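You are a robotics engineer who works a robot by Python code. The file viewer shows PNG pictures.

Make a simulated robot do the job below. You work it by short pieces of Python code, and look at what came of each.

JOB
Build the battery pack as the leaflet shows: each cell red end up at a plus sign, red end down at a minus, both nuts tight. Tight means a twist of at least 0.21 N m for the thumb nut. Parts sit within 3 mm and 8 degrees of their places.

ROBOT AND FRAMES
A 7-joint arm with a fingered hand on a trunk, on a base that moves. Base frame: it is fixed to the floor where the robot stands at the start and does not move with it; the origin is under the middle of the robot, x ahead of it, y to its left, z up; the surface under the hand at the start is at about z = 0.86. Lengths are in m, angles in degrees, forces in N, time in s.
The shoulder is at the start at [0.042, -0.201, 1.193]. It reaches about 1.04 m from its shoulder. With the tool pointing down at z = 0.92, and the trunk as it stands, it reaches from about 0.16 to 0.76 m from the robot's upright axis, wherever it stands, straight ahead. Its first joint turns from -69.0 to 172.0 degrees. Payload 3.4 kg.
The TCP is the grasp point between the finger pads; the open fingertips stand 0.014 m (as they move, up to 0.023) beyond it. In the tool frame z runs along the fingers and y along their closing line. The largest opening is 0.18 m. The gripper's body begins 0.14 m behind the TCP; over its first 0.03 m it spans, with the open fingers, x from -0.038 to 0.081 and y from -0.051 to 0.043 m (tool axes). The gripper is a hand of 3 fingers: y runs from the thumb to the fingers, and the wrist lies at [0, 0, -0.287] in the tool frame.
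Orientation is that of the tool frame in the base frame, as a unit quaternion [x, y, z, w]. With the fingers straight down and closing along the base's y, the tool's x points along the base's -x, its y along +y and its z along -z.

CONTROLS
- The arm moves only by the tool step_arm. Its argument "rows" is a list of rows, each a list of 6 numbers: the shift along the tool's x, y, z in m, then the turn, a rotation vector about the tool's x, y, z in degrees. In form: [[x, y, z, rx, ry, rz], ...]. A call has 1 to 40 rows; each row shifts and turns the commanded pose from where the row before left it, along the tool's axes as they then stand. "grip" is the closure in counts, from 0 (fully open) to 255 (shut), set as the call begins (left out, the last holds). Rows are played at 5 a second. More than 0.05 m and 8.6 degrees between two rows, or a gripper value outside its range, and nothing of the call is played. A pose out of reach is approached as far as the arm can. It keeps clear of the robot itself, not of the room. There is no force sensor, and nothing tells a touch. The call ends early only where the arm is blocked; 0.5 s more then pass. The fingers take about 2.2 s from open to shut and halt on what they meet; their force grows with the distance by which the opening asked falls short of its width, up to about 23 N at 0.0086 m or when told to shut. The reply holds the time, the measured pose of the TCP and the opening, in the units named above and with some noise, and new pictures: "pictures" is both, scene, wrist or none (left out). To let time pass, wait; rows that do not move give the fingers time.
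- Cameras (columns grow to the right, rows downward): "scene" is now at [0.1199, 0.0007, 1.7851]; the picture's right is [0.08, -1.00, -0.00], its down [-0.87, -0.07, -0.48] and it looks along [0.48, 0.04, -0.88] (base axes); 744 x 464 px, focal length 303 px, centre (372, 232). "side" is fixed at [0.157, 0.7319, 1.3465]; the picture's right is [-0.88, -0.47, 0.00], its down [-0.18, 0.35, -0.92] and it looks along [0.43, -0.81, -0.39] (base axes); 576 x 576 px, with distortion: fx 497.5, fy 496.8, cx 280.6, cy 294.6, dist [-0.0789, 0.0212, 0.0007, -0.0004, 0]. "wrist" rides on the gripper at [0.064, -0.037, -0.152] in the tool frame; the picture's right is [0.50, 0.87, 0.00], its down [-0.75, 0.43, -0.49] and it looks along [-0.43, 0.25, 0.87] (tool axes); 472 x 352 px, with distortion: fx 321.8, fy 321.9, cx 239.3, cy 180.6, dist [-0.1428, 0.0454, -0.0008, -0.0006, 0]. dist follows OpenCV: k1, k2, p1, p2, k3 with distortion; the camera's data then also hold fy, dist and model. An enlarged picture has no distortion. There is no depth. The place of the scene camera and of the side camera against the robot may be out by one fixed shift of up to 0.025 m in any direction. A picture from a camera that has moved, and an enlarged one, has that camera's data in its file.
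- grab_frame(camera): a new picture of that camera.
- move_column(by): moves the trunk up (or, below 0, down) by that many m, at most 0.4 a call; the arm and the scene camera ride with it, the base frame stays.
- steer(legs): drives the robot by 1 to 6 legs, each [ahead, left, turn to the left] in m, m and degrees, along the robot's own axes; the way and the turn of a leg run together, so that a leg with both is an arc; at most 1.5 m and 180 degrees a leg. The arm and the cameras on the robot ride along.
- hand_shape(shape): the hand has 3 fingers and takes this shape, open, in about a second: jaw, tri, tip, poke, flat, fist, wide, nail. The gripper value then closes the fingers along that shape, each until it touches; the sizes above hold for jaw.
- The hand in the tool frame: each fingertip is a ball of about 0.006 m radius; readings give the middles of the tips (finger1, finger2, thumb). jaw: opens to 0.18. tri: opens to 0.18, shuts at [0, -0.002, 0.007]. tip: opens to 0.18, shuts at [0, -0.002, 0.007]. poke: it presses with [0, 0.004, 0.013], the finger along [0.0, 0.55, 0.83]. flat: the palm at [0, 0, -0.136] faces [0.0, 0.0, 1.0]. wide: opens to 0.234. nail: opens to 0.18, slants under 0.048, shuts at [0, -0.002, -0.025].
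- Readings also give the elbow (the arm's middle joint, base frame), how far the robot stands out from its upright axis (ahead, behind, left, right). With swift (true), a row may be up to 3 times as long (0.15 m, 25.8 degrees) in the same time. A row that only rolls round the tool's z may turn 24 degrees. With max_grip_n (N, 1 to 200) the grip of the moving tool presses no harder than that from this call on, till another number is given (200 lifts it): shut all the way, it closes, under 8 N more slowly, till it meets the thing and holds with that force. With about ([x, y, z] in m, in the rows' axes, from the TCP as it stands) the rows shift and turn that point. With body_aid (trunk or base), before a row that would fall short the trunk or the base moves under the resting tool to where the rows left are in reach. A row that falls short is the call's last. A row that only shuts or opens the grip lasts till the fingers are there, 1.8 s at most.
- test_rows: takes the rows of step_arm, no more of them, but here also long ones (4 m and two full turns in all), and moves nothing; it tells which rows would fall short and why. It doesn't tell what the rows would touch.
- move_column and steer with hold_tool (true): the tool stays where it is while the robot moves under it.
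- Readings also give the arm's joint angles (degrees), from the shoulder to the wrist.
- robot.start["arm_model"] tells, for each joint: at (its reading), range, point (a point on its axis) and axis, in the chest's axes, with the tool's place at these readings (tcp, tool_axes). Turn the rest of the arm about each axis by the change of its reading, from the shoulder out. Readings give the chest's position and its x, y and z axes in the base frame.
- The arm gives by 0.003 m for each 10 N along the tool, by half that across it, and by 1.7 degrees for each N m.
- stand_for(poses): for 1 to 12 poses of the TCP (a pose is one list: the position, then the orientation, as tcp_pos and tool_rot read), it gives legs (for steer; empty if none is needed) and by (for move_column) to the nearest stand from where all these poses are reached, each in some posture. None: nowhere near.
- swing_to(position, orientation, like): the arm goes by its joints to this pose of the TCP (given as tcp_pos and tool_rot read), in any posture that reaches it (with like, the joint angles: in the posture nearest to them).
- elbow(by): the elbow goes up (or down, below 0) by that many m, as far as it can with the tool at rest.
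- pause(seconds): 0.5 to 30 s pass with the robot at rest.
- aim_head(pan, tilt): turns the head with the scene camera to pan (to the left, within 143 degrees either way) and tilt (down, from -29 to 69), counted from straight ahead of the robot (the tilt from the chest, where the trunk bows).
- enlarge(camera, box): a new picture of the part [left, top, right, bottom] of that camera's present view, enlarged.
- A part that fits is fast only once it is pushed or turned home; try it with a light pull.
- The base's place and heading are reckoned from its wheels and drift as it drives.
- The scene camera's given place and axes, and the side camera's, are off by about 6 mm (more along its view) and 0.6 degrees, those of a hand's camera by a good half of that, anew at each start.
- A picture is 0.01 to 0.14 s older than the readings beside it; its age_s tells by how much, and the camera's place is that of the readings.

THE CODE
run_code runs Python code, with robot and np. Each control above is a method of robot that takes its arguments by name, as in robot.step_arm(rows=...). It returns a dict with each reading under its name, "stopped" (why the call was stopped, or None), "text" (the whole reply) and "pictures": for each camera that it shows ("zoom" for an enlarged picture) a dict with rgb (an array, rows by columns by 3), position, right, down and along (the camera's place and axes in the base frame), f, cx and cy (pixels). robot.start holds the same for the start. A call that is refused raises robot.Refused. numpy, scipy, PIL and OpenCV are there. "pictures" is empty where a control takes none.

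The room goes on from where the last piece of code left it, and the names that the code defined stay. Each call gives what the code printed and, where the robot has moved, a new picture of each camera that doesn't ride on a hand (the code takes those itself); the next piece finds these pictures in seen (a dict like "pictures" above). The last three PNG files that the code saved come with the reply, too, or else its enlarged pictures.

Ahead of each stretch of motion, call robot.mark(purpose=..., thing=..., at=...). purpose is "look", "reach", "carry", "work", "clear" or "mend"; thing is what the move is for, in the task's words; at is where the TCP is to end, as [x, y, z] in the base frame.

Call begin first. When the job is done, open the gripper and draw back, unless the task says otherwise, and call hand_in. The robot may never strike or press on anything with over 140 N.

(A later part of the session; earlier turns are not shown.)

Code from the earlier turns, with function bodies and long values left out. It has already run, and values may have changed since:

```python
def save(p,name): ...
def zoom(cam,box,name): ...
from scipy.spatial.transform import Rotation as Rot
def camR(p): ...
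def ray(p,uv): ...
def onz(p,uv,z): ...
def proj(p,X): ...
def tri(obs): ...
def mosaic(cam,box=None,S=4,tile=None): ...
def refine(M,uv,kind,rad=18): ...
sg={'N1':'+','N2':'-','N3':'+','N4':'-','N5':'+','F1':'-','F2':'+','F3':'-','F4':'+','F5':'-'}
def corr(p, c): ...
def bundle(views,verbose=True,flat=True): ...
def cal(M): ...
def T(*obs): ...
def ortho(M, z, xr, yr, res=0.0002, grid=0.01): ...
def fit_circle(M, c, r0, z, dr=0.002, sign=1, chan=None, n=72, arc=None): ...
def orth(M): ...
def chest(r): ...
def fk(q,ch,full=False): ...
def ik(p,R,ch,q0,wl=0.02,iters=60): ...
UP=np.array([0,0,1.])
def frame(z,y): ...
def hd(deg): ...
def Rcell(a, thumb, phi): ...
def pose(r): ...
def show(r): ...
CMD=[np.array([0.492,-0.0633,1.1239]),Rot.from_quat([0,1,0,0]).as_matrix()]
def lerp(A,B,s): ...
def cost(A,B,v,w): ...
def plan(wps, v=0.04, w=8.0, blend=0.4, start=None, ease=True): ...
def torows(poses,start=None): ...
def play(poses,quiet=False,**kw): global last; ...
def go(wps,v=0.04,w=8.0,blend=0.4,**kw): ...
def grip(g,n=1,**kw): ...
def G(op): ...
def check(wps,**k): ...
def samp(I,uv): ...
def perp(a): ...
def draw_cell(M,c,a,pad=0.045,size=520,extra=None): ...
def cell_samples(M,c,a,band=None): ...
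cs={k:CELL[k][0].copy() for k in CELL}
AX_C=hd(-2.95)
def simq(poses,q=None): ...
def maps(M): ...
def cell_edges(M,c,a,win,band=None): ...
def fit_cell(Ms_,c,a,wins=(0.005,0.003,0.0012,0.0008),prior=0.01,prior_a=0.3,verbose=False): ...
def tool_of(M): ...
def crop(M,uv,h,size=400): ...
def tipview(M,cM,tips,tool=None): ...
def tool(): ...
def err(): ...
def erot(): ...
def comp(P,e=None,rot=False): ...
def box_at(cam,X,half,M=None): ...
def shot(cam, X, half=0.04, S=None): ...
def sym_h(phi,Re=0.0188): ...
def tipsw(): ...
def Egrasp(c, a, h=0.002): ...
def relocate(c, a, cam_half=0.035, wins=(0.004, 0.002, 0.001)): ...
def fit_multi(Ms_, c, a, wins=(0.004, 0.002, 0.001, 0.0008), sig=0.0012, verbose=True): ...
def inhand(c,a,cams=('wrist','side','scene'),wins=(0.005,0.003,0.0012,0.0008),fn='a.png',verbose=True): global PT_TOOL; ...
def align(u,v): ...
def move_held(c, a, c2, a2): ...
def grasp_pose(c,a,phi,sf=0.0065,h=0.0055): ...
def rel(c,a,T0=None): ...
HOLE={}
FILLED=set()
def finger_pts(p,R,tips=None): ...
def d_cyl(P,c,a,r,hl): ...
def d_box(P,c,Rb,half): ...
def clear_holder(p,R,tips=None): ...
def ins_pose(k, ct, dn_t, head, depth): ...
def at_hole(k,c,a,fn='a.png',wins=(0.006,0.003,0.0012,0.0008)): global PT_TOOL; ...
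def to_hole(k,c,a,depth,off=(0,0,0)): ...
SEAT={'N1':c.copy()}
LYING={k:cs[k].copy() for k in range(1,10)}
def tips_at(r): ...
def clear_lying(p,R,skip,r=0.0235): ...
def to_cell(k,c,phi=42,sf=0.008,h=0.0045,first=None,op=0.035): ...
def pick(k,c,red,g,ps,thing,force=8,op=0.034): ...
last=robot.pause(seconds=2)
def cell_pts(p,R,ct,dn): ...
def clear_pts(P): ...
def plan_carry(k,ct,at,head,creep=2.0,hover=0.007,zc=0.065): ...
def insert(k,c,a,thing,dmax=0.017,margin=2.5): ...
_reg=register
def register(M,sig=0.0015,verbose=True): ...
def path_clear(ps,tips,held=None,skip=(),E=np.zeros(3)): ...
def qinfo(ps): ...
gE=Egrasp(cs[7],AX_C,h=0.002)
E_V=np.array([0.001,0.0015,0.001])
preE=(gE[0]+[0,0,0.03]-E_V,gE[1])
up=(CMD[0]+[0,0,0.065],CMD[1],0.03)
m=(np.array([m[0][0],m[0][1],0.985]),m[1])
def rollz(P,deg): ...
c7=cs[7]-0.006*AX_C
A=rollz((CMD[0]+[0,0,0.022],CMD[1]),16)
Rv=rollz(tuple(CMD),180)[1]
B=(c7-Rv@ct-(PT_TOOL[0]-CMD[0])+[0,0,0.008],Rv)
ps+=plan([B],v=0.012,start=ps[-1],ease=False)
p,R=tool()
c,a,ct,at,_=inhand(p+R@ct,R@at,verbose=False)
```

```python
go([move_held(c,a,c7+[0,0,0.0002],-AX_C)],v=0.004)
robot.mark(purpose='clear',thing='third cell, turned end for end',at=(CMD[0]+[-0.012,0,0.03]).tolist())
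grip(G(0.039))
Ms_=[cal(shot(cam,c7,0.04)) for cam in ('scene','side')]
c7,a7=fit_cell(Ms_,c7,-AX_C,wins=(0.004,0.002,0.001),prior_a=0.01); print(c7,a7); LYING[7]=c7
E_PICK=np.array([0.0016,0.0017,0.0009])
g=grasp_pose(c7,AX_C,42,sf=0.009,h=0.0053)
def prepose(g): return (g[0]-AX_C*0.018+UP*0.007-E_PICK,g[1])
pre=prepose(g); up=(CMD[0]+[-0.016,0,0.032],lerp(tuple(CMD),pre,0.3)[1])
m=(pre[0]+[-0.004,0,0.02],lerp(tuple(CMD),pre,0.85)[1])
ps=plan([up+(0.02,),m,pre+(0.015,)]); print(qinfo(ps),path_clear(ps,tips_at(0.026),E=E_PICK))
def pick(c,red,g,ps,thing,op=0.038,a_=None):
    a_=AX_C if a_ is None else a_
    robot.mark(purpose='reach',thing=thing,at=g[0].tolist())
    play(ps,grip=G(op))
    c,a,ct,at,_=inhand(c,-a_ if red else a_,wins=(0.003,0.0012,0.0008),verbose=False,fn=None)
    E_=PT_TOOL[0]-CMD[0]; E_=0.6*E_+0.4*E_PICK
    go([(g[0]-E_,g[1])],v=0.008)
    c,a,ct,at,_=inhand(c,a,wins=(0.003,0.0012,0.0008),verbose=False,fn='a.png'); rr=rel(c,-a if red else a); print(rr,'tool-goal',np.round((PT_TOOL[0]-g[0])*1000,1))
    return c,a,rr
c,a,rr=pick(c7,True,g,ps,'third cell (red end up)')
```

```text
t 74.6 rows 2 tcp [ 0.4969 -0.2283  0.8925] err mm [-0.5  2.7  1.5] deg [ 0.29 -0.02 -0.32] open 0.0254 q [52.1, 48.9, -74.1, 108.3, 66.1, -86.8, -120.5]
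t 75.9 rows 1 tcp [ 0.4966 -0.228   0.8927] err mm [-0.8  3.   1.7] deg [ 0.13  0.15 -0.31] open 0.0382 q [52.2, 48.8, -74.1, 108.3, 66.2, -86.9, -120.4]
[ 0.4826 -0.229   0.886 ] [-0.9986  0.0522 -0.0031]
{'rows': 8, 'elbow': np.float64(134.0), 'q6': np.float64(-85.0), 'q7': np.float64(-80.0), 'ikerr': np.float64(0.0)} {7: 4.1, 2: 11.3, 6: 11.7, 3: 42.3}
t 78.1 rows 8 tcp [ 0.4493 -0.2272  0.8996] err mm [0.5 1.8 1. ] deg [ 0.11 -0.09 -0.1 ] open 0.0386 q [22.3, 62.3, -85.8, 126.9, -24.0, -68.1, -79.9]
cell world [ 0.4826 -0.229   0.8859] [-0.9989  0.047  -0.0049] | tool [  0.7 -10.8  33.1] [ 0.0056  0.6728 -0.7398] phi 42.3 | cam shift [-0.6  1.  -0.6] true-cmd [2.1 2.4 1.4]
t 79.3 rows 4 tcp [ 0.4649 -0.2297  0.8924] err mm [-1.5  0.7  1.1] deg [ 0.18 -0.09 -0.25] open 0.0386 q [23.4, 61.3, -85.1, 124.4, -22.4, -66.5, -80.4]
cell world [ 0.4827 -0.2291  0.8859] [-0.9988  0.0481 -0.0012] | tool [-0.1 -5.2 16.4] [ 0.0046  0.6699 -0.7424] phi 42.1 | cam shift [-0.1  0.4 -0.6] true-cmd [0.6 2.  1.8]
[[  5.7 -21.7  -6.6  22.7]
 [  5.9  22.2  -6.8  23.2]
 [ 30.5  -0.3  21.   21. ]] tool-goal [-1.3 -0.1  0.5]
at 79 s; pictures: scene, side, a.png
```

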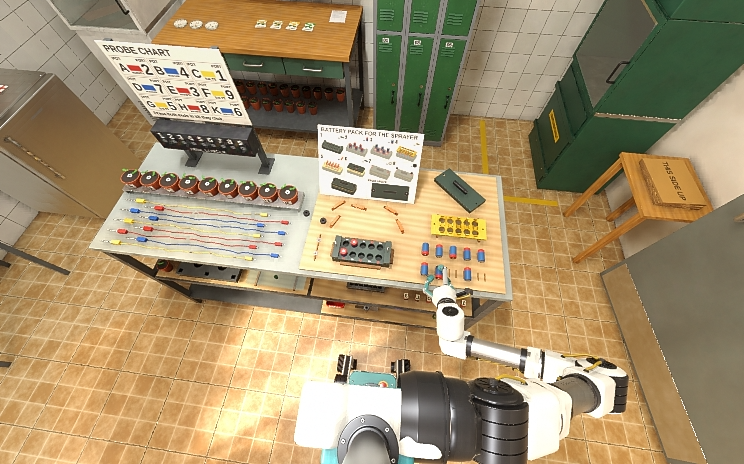

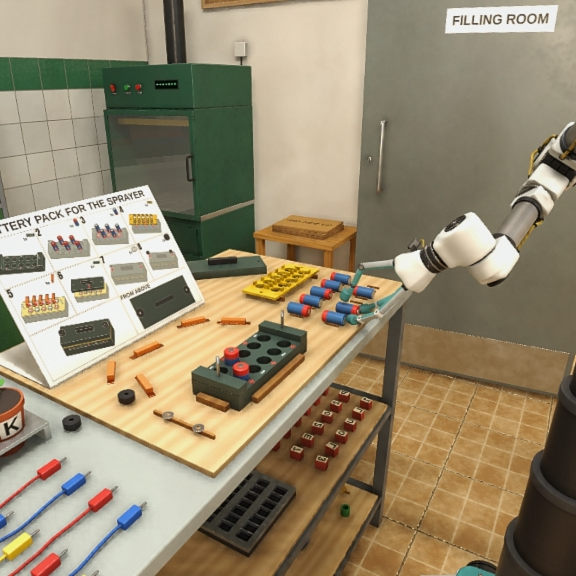

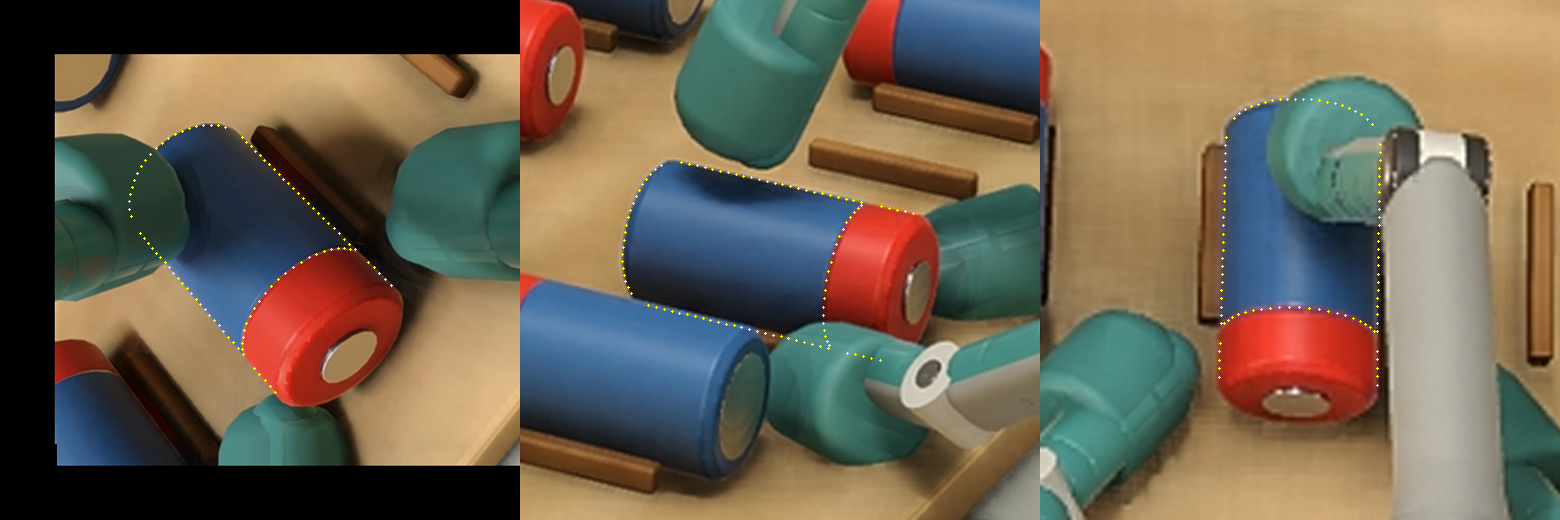

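```python
def lift(c,a,red,thing,goal,force=8,a_=None):
    a_=AX_C if a_ is None else a_
    grip(255,max_grip_n=force); print(last['fingertips'])
    c,a,ct,at,_=inhand(c,a,wins=(0.003,0.0012,0.0008),verbose=False,fn=None); rr=rel(c,-a if red else a); print(rr)
    assert rr[:2,2].mean()<-0.8 and rr[:2,0].mean()>5.5 and last['opening']>0.021
    robot.mark(purpose='carry',thing=thing,at=(HOLE[goal]+[0,0,0.028]).tolist())
    go([(CMD[0]+[0,0,0.020],CMD[1])],v=0.007); print(last['fingertips'])
    a0=(a_*np.cos(0.23)-UP*np.sin(0.23))*(-1 if red else 1)
    c,a,ct,at,_=inhand(c+[0.0,0,0.016],a0,wins=(0.008,0.005,0.003,0.002,0.001,0.0008),verbose=False); print(rel(c,-a if red else a))
    return c,a,ct,at
c,a,ct,at=lift(c,a,True,'third cell (red end up)','N3')
del LYING[7]
for zc in (0.065,0.08): ps,ct2,at2=plan_carry('N3',ct,at,267,zc=zc)
```

```text
t 80.5 rows 1 tcp [ 0.4662 -0.2276  0.892 ] err mm [-0.2  2.8  0.7] deg [ 0.11 -0.09 -0.1 ] open 0.0277 q [23.4, 61.2, -85.1, 124.3, -22.6, -66.3, -80.3]
[[0.017, 0.0088, 0.0067], [-0.0166, 0.0088, 0.0072], [0.0, -0.018, 0.0053]]
cell world [ 0.4826 -0.2291  0.8863] [-0.9989  0.0443  0.0131] | tool [ 0.4 -5.1 14.9] [ 0.0098  0.6575 -0.7534] phi 41.1 | cam shift [-0.5  0.7 -0.6] true-cmd [1.7 2.5 1.1]
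[[  9.  -16.4  -5.2  17.2]
 [  9.7  17.2  -5.4  18. ]
 [ 25.8   0.4  16.   16. ]]
t 81.9 rows 4 tcp [ 0.4652 -0.2296  0.9117] err mm [-1.2  0.8  0.4] deg [ 0.19 -0.02 -0.07] open 0.0246 q [24.2, 62.6, -84.5, 127.6, -20.6, -67.9, -81.9]
[[0.0158, 0.0086, 0.0064], [-0.0159, 0.0088, 0.0073], [0.0004, -0.0152, 0.0059]]
cell world [ 0.4829 -0.2305  0.9028] [-0.9613  0.0367  0.2731] | tool [ 0.8 -3.  17.3] [ 0.012   0.44   -0.8979] phi 26.1 | cam shift [-0.8 -0.6 -1. ] true-cmd [1.7 1.4 0.9]
[[  9.4 -14.8  -5.7  15.9]
 [ 10.5  16.9  -6.1  17.9]
 [ 19.6   0.3  16.   16. ]]
rows 18 elbow max 136.0 q6 -105.0 q7 -27.0 ikerr 0.0 clear {'deck': 6.8, 'studR': 13.0, 6: 24.2, 'F2': 27.3}
rows 18 elbow max 136.0 q6 -106.0 q7 -26.0 ikerr 0.0 clear {'deck': 6.8, 'studR': 20.4, 6: 24.5, 'F2': 27.3}
at 82 s; pictures: scene, side, a.png
```

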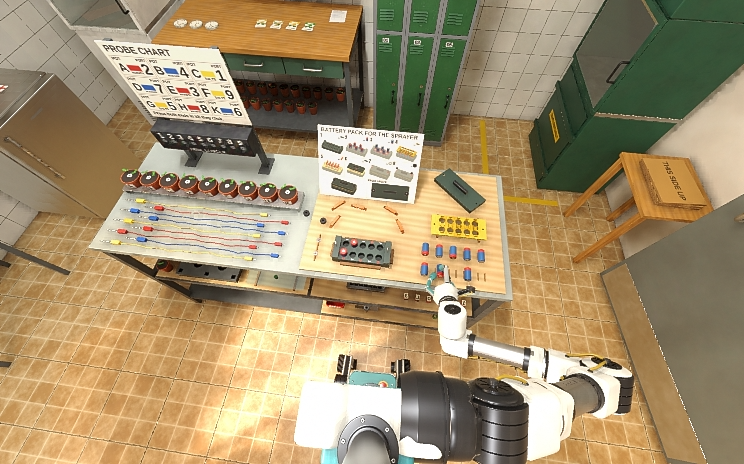

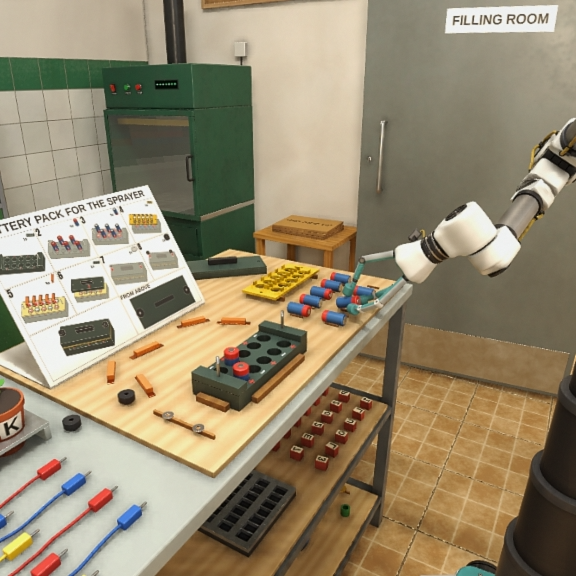

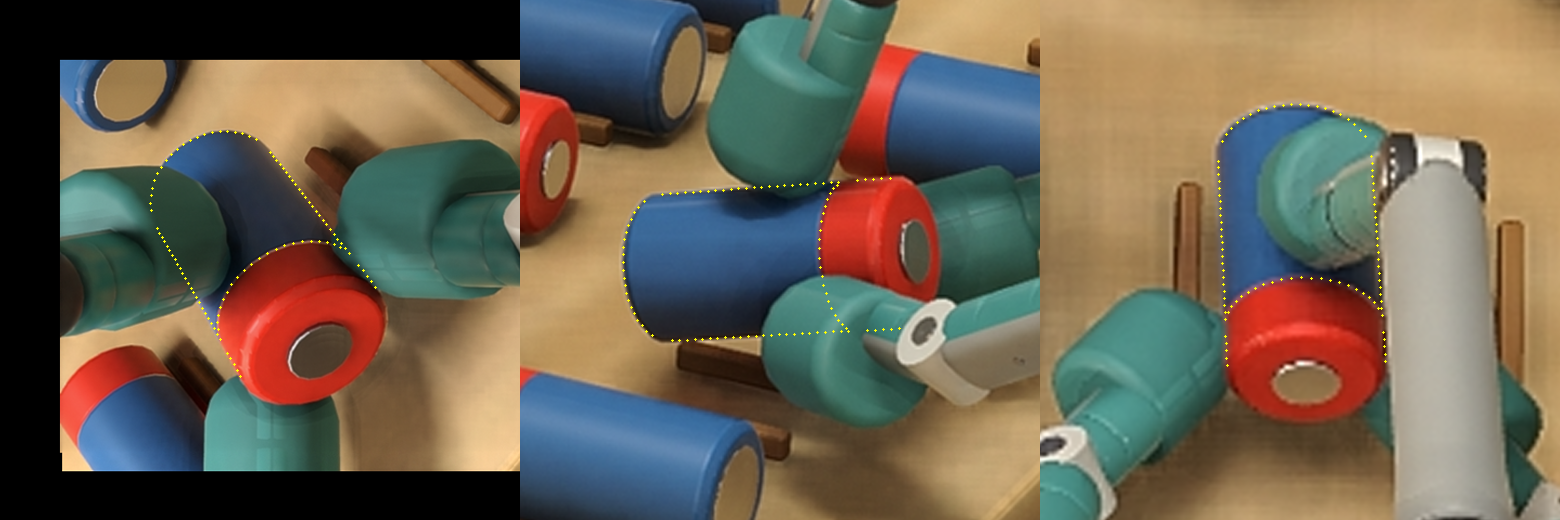

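```python
E_HOLE=np.array([0.0018,0.0024,0.0014])
def carry(k,ct,at,head,thing,zc=0.07,**kw):
    ps,ct2,at2=plan_carry(k,ct,at,head,creep=3.0,zc=zc,**kw)
    robot.mark(purpose='carry',thing=thing,at=(ps[-1][0]-[0,0,0.02]).tolist())
    play(ps); print(last['fingertips'])
    p,R=tool(); c,a,ct,at=at_hole(k,p+R@ct2,R@at2,fn='c.png')
    b=c-a*np.sign(a[2])*0.0248-HOLE[k]
    assert np.hypot(b[0],b[1])<0.006 and 0.002<b[2]<0.012 and abs(a[2])>0.99 and (a[2]>0)==(sg[k]=='+')
    return c,a,ct,at
c,a,ct,at=carry('N3',ct,at,267,'third cell (red end up)')
insert('N3',c,a,'third cell (red end up)')
```

```text
rows 18 elbow max 136.0 q6 -106.0 q7 -26.0 ikerr 0.0 clear {'deck': 6.8, 'studR': 16.2, 6: 24.2, 'F2': 27.3}
t 86.1 rows 18 tcp [0.5213 0.0676 0.952 ] err mm [-0.7  0.7  0.2] deg [0.19 0.08 0.06] open 0.0249 q [40.0, 18.9, -53.4, 105.1, 55.9, -90.7, -23.7]
[[0.0158, 0.0087, 0.0075], [-0.0158, 0.0099, 0.0072], [0.0006, -0.0153, 0.0061]]
   wrist signs ['N4', 'F3'] shift [-0.4 -0.1 -1.2] res [0.3 0.3]
   scene signs ['N1', 'N2', 'N4', 'N5', 'F1', 'F3'] shift [ 0.1  0.  -0.1] res [0.3 0.2 0.1 0.3 0.8 0.3]
   wrist {'b': (19, 0.31), 'band': (17, 0.59), 'eb': (15, 0.39), 'r': (9, 1.13)}
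   side {'b': (35, 0.84), 'band': (11, 0.34), 'eb': (21, 1.72), 'r': (5, 0.41)}
   scene {'b': (7, 1.37), 'eb': (14, 0.67), 'r': (5, 0.17)}
bottom - hole mm [-1.7 -0.6  6.3] tilt deg [-1.3  0.1] | tool [ 0.6 -2.2 18.4] phi 23.3 true-cmd [0.5 1.3 1.1] red up
depth 17 {'deck': np.float64(7.8), 'F2': np.float64(16.8), 'studR': np.float64(18.6)} {'deck': np.float64(3.7), 'F2': np.float64(13.7), 'studR': np.float64(17.5)}
t 87.7 rows 6 tcp [0.5211 0.0704 0.9291] err mm [-1.7  2.8  0.6] deg [ 0.01 -0.02  0.01] open 0.025 q [38.5, 18.9, -55.0, 103.7, 52.9, -87.6, -25.0]
[[0.0158, 0.0087, 0.0075], [-0.0158, 0.0099, 0.0072], [0.0006, -0.0153, 0.0061]]
   wrist signs ['N3', 'N4', 'F3', 'F4'] shift [0.5 1.2 0.5] res [0.7 1.7 0.6 0.6]
   scene signs ['N1', 'N2', 'N3', 'N5', 'F1', 'F3'] shift [ 0.3  0.2 -0.3] res [0.3 0.2 2.4 0.5 0.8 0.7]
   wrist {'b': (17, 1.62), 'band': (16, 0.73), 'r': (10, 0.4)}
   side {'b': (20, 1.53), 'band': (12, 0.2), 'r': (5, 0.36)}
   scene {'b': (1, 1.02), 'eb': (9, 5.96), 'r': (5, 0.55)}
bottom - hole mm [  1.    0.8 -17.3] tilt deg [ 0.2 -0.7] | tool [ 0.4 -2.3 18.3] phi 23.7 true-cmd [1.2 2.6 0.7] red up
t 88.8 rows 1 tcp [0.5211 0.0707 0.9293] err mm [-1.7  3.1  0.8] deg [ 0.01 -0.02  0.01] open 0.0361 q [38.4, 18.9, -55.0, 103.7, 52.9, -87.6, -25.0]
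   wrist signs ['N3', 'N4', 'F3', 'F4'] shift [0.4 1.1 0.4] res [0.4 1.7 0.6 0.5]
   scene signs ['N1', 'N2', 'N3', 'N5', 'F1', 'F3'] shift [ 0.2  0.1 -0.4] res [0.1 0.4 2.7 0.3 0.9 0.3]
   wrist {'b': (19, 2.23), 'band': (19, 0.57), 'r': (10, 1.06)}
   side {'b': (14, 1.15), 'band': (14, 0.43), 'r': (5, 0.54)}
   scene {'b': (10, 2.25), 'r': (5, 0.55)}
bottom - hole mm [  0.4   1.5 -25.7] tilt deg [-0.8  0.7] | tool [ 0.7 -5.8 26. ] phi 22.5 true-cmd [1.2 2.9 0.8] red up
at 89 s; pictures: scene, side, c.png, b.png, a.png
```

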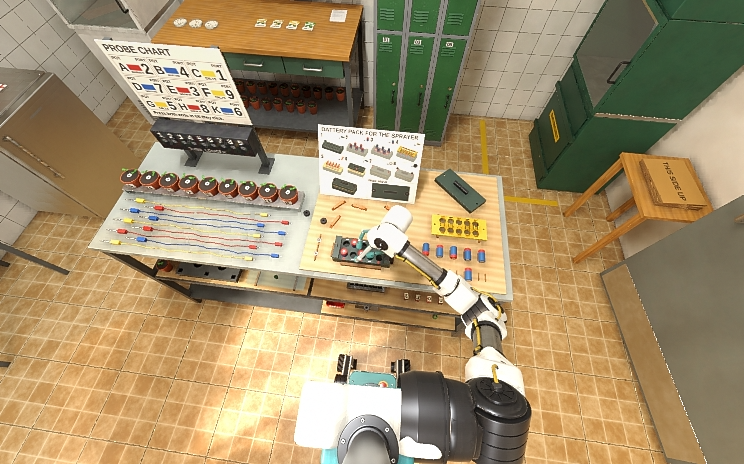

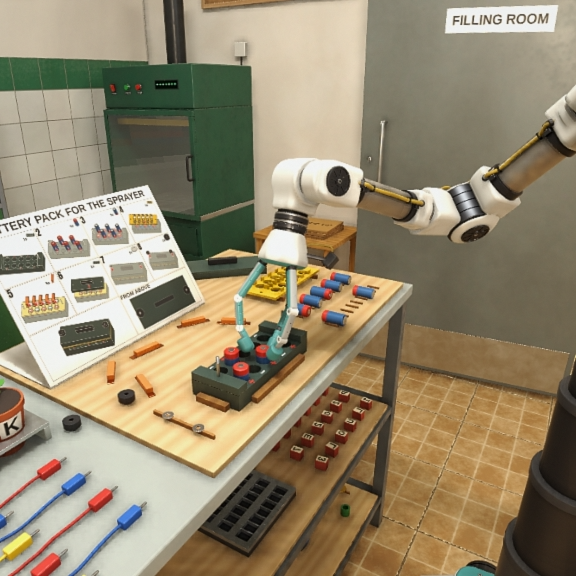

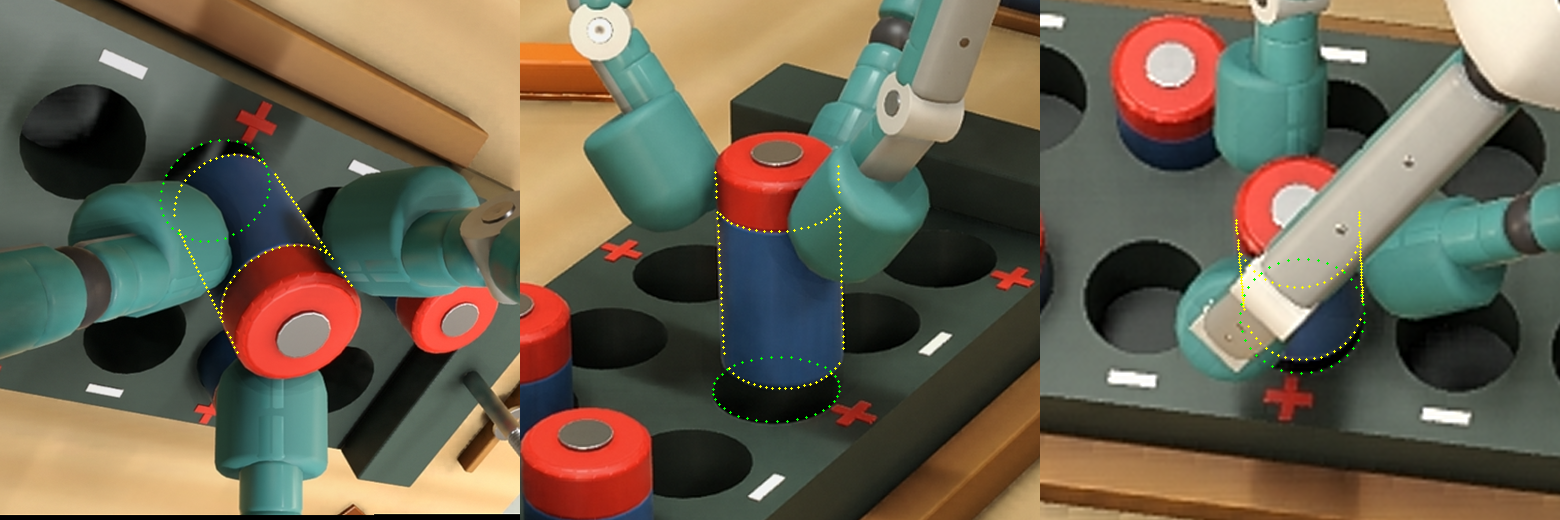

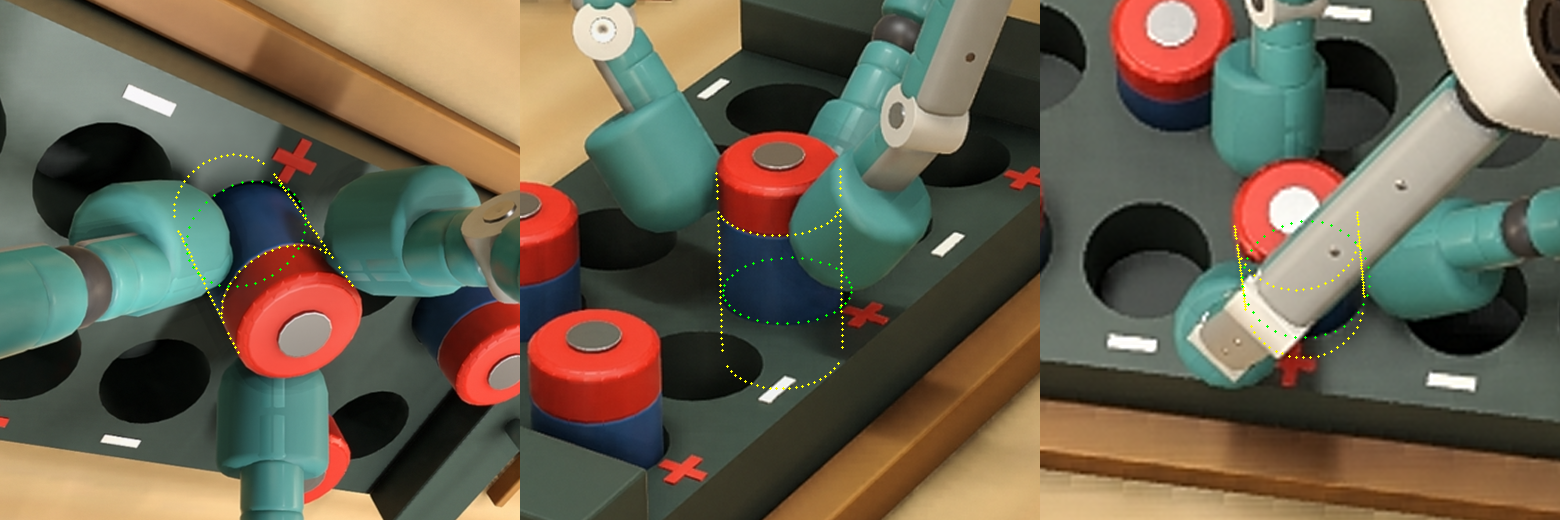

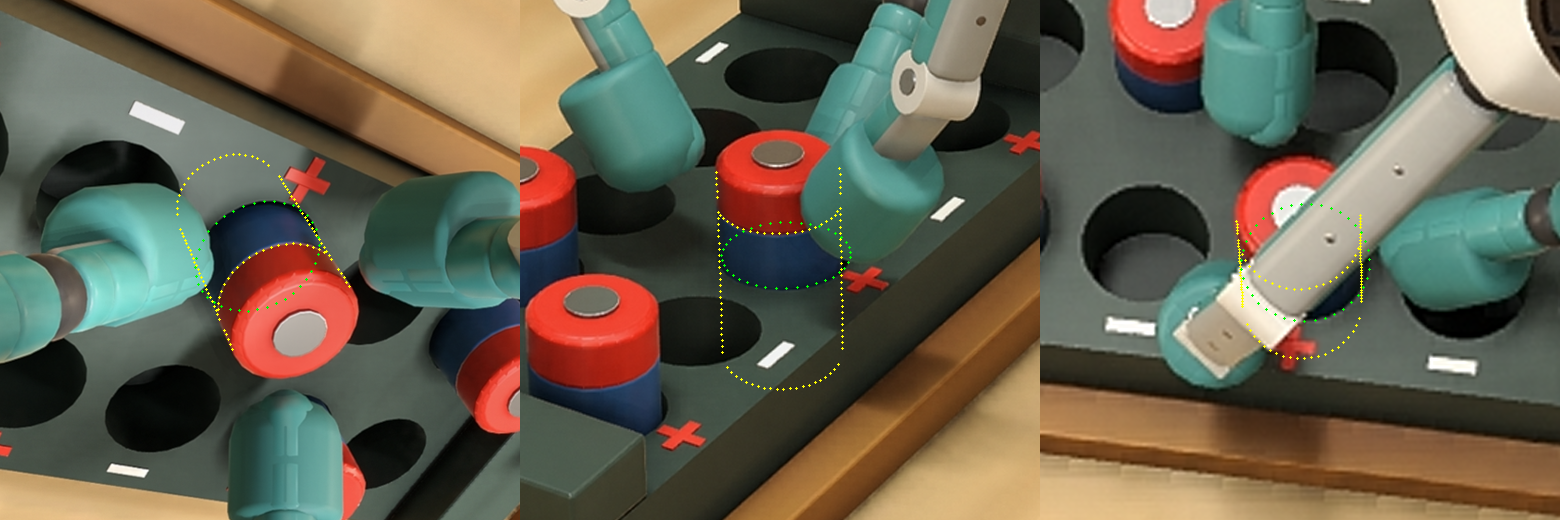

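```python
def to_cell(k,phi=42,sf=0.0068,h=0.0053,yaw=0,op=0.038,zup=0.062):
    c=LYING[k]; g=grasp_pose(c,AX_C,phi,sf,h)
    if yaw:
        F=c-AX_C*(0.0245-sf); D=Rot.from_rotvec([0,0,np.radians(yaw)]).as_matrix(); g=(F+D@(g[0]-F),D@g[1])
    pre=prepose(g); up=(CMD[0]+[0,0,zup],CMD[1],0.03)
    m=lerp(up,pre,0.85); m=(np.array([pre[0][0]-0.008,m[0][1],0.968]),m[1])
    ps=plan([up,m,pre+(0.025,)],blend=0.45)
    print(qinfo(ps),path_clear(ps[1:],tips_at(0.0255),E=E_PICK),'at grasp',path_clear([g],tips_at(0.0255),skip=(k,)))
    return g,ps
g,ps=to_cell(1)
c,a,rr=pick(LYING[1],True,g,ps,'fourth cell (red end up)')
```

```text
{'rows': 17, 'elbow': np.float64(127.0), 'q6': np.float64(-95.0), 'q7': np.float64(-77.0), 'ikerr': np.float64(0.0)} {1: 8.6, 6: 10.8, 'studR': 12.4, 2: 16.9} at grasp {2: 6.7, 6: 24.7, 3: 52.0, 'shR': 74.4}
t 92.8 rows 17 tcp [ 0.5415 -0.1754  0.9005] err mm [-0.2  2.3  1.2] deg [0.13 0.34 0.08] open 0.0384 q [43.0, 51.3, -97.0, 118.0, -10.8, -69.7, -79.5]
cell world [ 0.5778 -0.1777  0.8866] [-0.9986  0.0524 -0.0048] | tool [  2.5 -12.6  35.4] [-0.0042  0.6768 -0.7362] phi 42.6 | cam shift [-0.2  0.5 -0.3] true-cmd [1.6 4.1 1.8]
t 94.2 rows 4 tcp [ 0.559  -0.1783  0.8933] err mm [-0.6  1.8  1.6] deg [0.24 0.45 0.04] open 0.0381 q [43.6, 50.6, -96.4, 114.9, -9.7, -67.2, -79.8]
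cell world [ 0.5778 -0.1777  0.8865] [-0.9987  0.0519 -0.0021] | tool [-0.5 -6.2 16.8] [-0.0019  0.6756 -0.7373] phi 42.5 | cam shift [-1.2  0.2 -0.2] true-cmd [1.6 2.6 1.5]
[[  5.2 -21.6  -7.3  22.8]
 [  5.1  20.9  -7.1  22.1]
 [ 31.5  -0.5  21.3  21.3]] tool-goal [-0.  -0.5  0. ]
at 94 s; pictures: scene, side, a.png
```

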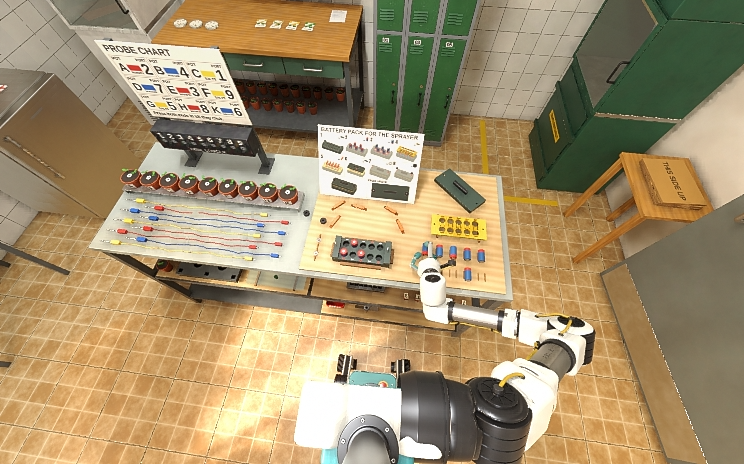

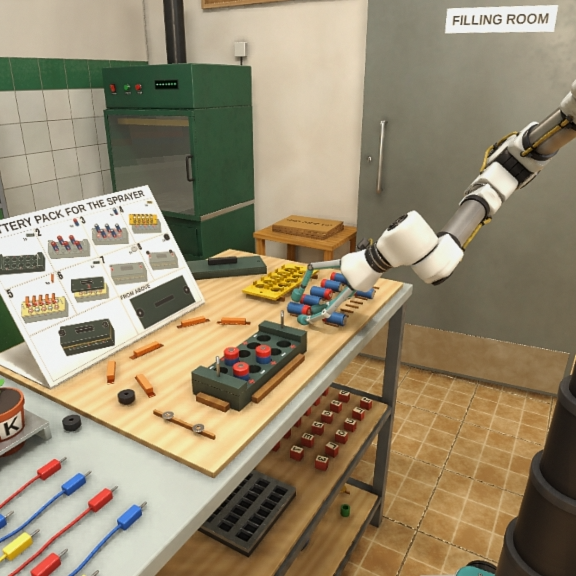

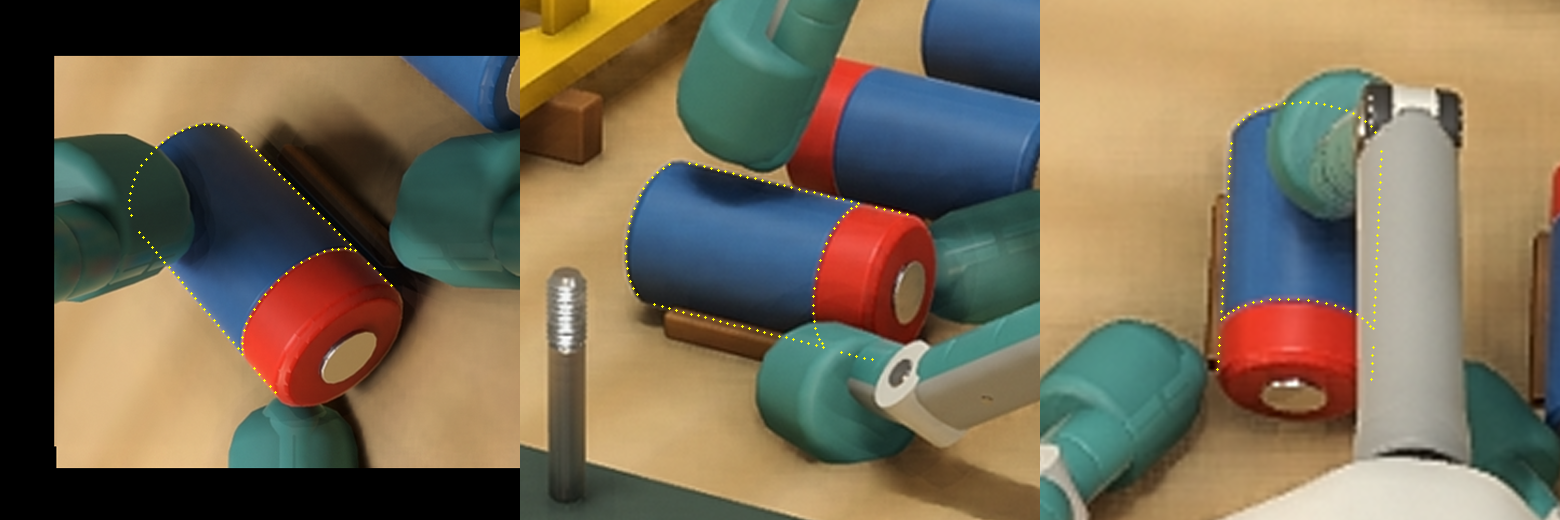

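```python
c,a,ct,at=lift(c,a,True,'fourth cell (red end up)','F4')
del LYING[1]
for head in (267,280):
  for zc in (0.07,0.085):
    ps,ct2,at2=plan_carry('F4',ct,at,head,creep=3,zc=zc)
  print(clear_holder(*ins_pose('F4',ct2,at2*np.sign(at2[2]),head,0.016)))
```

```text
t 95.2 rows 1 tcp [ 0.5592 -0.1786  0.8931] err mm [-0.4  1.5  1.4] deg [ 0.27  0.27 -0.04] open 0.0287 q [43.6, 50.6, -96.4, 114.8, -9.8, -67.1, -79.8]
[[0.0168, 0.0082, 0.007], [-0.0183, 0.0085, 0.0067], [0.0003, -0.018, 0.006]]
cell world [ 0.5773 -0.1783  0.8866] [-0.9993  0.0366 -0.0001] | tool [-0.3 -5.9 15.9] [ 0.0135  0.6732 -0.7394] phi 42.3 | cam shift [-1.1  0.1 -0.3] true-cmd [1.9 2.2 1.2]
[[  8.2 -16.9  -4.5  17.4]
 [  8.2  18.2  -4.3  18.7]
 [ 25.3  -0.7  15.6  15.7]]
t 96.6 rows 4 tcp [ 0.5601 -0.1774  0.9129] err mm [0.5 2.7 1.2] deg [0.28 0.34 0.14] open 0.0246 q [44.8, 51.4, -95.8, 117.7, -7.9, -68.9, -81.3]
[[0.0168, 0.0082, 0.007], [-0.0165, 0.0093, 0.007], [-0.0004, -0.0141, 0.0052]]
cell world [ 0.5784 -0.1779  0.9011] [-0.968   0.0395  0.2479] | tool [ 0.1 -2.6 19.5] [ 0.0071  0.4694 -0.883 ] phi 28.0 | cam shift [-0.9 -0.2 -0.6] true-cmd [2.6 3.  0.6]
[[  8.3 -16.5  -3.8  17. ]
 [  8.   16.8  -4.5  17.4]
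 [ 17.3   0.4  16.9  16.9]]
rows 18 elbow max 125.0 q6 -94.0 q7 -29.0 ikerr 0.0 clear {'deck': 6.8, 'studR': 13.7, 'N3': 29.8, 'shR': 31.3}
rows 18 elbow max 125.0 q6 -94.0 q7 -29.0 ikerr 0.0 clear {'deck': 6.8, 'studR': 13.7, 'N3': 29.8, 'shR': 31.3}
{'shR': np.float64(9.8), 'deck': np.float64(11.0), 'studR': np.float64(11.9)}
rows 17 elbow max 125.0 q6 -93.0 q7 -43.0 ikerr 0.0 clear {'deck': 6.8, 'studR': 20.8, 'N3': 29.8, 'shR': 31.8}
rows 17 elbow max 125.0 q6 -93.0 q7 -43.0 ikerr 0.0 clear {'deck': 6.8, 'studR': 26.3, 'N3': 29.8, 'shR': 31.8}
{'shR': np.float64(9.8), 'deck': np.float64(11.0), 'N3': np.float64(23.6)}
at 97 s; pictures: scene, side, a.png
```

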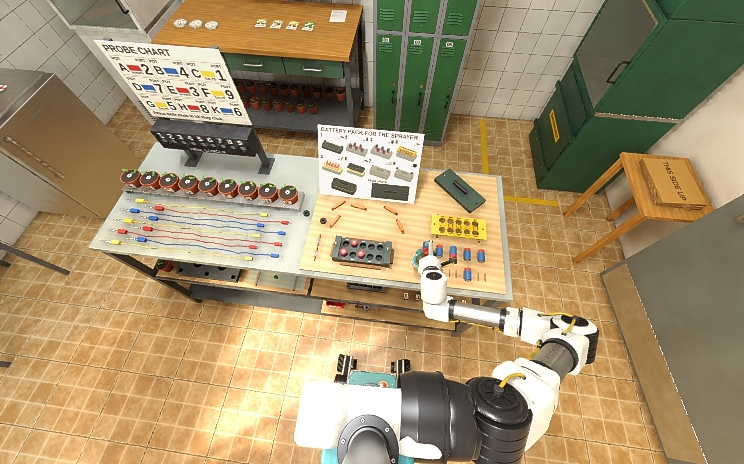

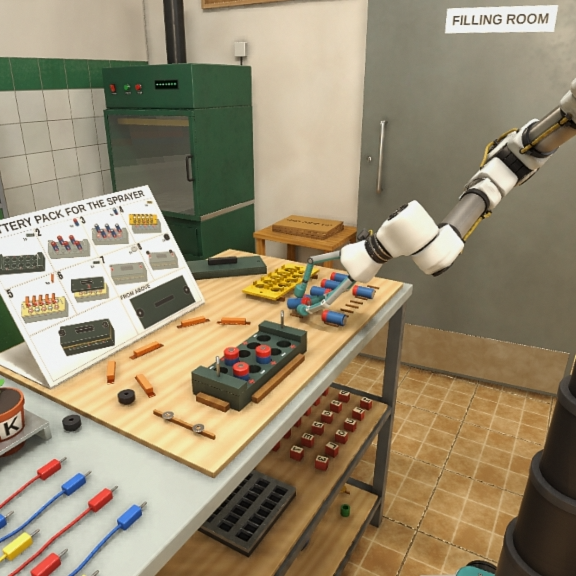

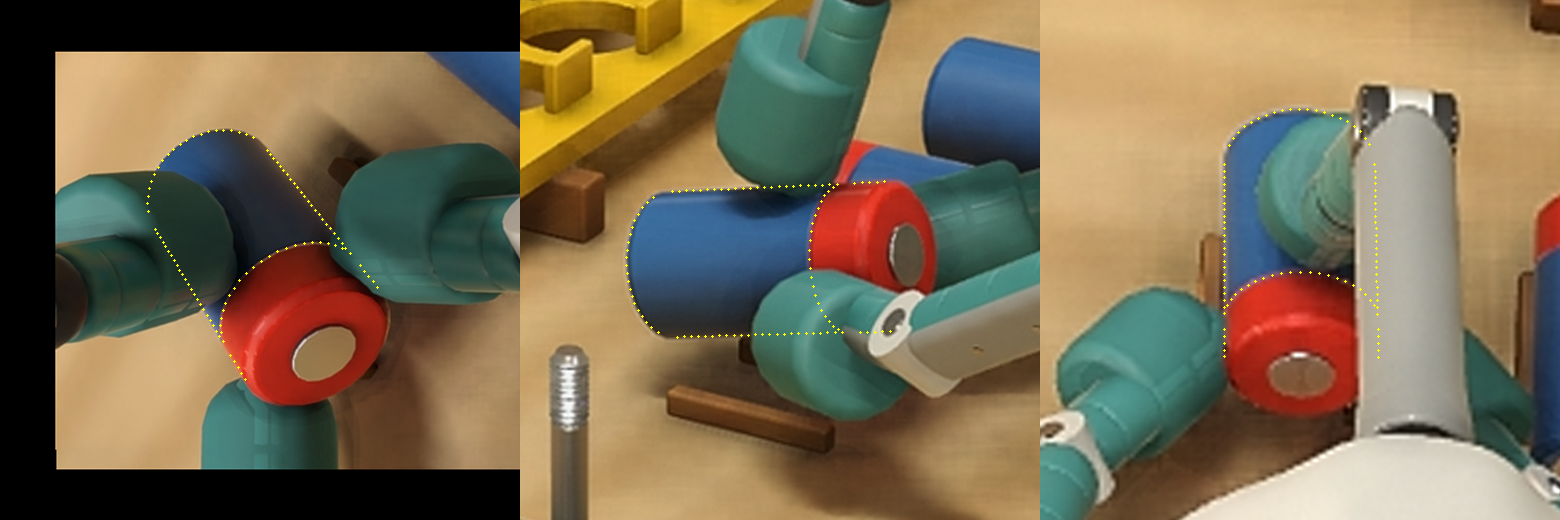

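```python
E_HOLE=np.array([0.0013,0.0022,0.0012])
c,a,ct,at=carry('F4',ct,at,280,'fourth cell (red end up)',zc=0.065)
insert('F4',c,a,'fourth cell (red end up)')
for phi,yaw in ((46,0),(46,-6),(44,-8),(48,-5)): print(phi,yaw); g,ps=to_cell(3,phi=phi,yaw=yaw,h=0.005)
```

```text
rows 16 elbow max 125.0 q6 -92.0 q7 -44.0 ikerr 0.0 clear {'deck': 6.8, 'studR': 20.5, 'N3': 29.8, 'shR': 31.8}
t 100.2 rows 16 tcp [0.5668 0.0295 0.955 ] err mm [1.4 0.4 1.4] deg [ 0.22 -0.08  0.1 ] open 0.0233 q [50.0, 23.0, -57.4, 93.6, 71.0, -85.8, -43.5]
[[0.0159, 0.0086, 0.0072], [-0.016, 0.0093, 0.007], [-0.0002, -0.016, 0.0063]]
   wrist signs ['N3', 'N4', 'F5'] shift [ 0.6 -0.3  0.1] res [0.3 0.5 1.5]
   scene signs ['N1', 'N2', 'N3', 'N4', 'N5', 'F1', 'F3'] shift [ 0.1  0.1 -0.1] res [0.1 0.2 0.3 0.3 0.2 0.1 0.6]
   wrist {'b': (19, 0.75), 'band': (14, 0.33), 'eb': (15, 0.67), 'r': (6, 0.28)}
   side {'b': (40, 0.6), 'band': (14, 0.18), 'eb': (20, 1.8), 'r': (5, 0.3)}
   scene {'b': (4, 0.84), 'band': (2, 0.24), 'r': (10, 0.37)}
bottom - hole mm [ 1.3 -0.9  8.3] tilt deg [-0.4  0.3] | tool [ 0.4 -1.9 20.2] phi 24.8 true-cmd [3.1 1.1 2.6] red up
depth 17 {'deck': np.float64(8.3), 'shR': np.float64(8.6), 'N3': np.float64(23.4)} {'shR': np.float64(4.4), 'deck': np.float64(4.6), 'N3': np.float64(19.8)}
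t 102.2 rows 7 tcp [0.5645 0.0318 0.9295] err mm [0.7 1.6 1.2] deg [ 0.07  0.27 -0.01] open 0.0233 q [48.5, 22.4, -58.7, 91.8, 69.1, -83.8, -44.6]
[[0.0148, 0.0091, 0.0075], [-0.016, 0.0093, 0.007], [-0.0002, -0.016, 0.0063]]
   wrist signs ['N3', 'N4', 'F2'] shift [0.8 0.5 0.1] res [0.3 0.2 0.1]
   scene signs ['N1', 'N2', 'N3', 'N4', 'N5', 'F1', 'F3'] shift [-0.  -0.   0.1] res [0.1 0.3 0.4 0.1 0.3 0.3 0.5]
   wrist {'b': (14, 0.51), 'band': (16, 0.46), 'r': (6, 0.8)}
   side {'b': (19, 1.79), 'band': (13, 0.07), 'r': (5, 0.38)}
   scene {'b': (3, 0.18), 'band': (1, 0.37), 'r': (10, 0.6)}
bottom - hole mm [ -0.5   1.1 -18.7] tilt deg [0.3 0.2] | tool [-0.1 -1.7 20.3] phi 24.6 true-cmd [2.2 2.1 0.9] red up
t 103.5 rows 1 tcp [0.5644 0.0318 0.9294] err mm [0.6 1.6 1.1] deg [ 0.07  0.27 -0.01] open 0.0349 q [48.5, 22.4, -58.6, 91.8, 69.2, -83.8, -44.7]
   wrist signs ['N4', 'F2', 'F3', 'F4'] shift [0.8 0.6 0.1] res [0.1 0.3 2.6 0.5]
   scene signs ['N1', 'N2', 'N3', 'N4', 'N5', 'F1', 'F3'] shift [ 0.  -0.1  0.1] res [0.3 0.1 0.2 0.3 0.2 0.  0.2]
   wrist {'b': (15, 0.93), 'band': (19, 0.26), 'r': (10, 0.28)}
   side {'b': (13, 0.65), 'band': (18, 0.2), 'r': (10, 1.29)}
   scene {'b': (3, 0.19), 'band': (1, 0.1), 'r': (10, 0.53)}
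bottom - hole mm [ -0.4   1.3 -25.7] tilt deg [-0.1  0.5] | tool [-0.4 -4.7 26.5] phi 24.2 true-cmd [2.1 2.1 0.8] red up
46 0
{'rows': 16, 'elbow': np.float64(128.0), 'q6': np.float64(-90.0), 'q7': np.float64(-85.0), 'ikerr': np.float64(0.0)} {9: -2.5, 3: 7.2, 2: 13.4, 4: 16.9} at grasp {9: -3.0, 2: 6.4, 4: 6.5, 6: 44.4}
46 -6
{'rows': 16, 'elbow': np.float64(128.0), 'q6': np.float64(-90.0), 'q7': np.float64(-80.0), 'ikerr': np.float64(0.0)} {9: 0.0, 3: 7.4, 2: 11.9, 'studR': 17.5} at grasp {9: -2.2, 2: 3.0, 4: 9.6, 6: 39.4}
44 -8
{'rows': 16, 'elbow': np.float64(128.0), 'q6': np.float64(-91.0), 'q7': np.float64(-77.0), 'ikerr': np.float64(0.0)} {9: 0.4, 3: 7.2, 2: 11.4, 'studR': 17.5} at grasp {9: -2.2, 2: 1.9, 4: 10.7, 6: 36.4}
48 -5
{'rows': 16, 'elbow': np.float64(128.0), 'q6': np.float64(-90.0), 'q7': np.float64(-84.0), 'ikerr': np.float64(0.0)} {9: 0.3, 3: 6.4, 2: 12.2, 'studR': 17.6} at grasp {9: -1.4, 2: 3.5, 4: 9.0, 6: 41.1}
at 104 s; pictures: scene, side, c.png, b.png, a.png
```

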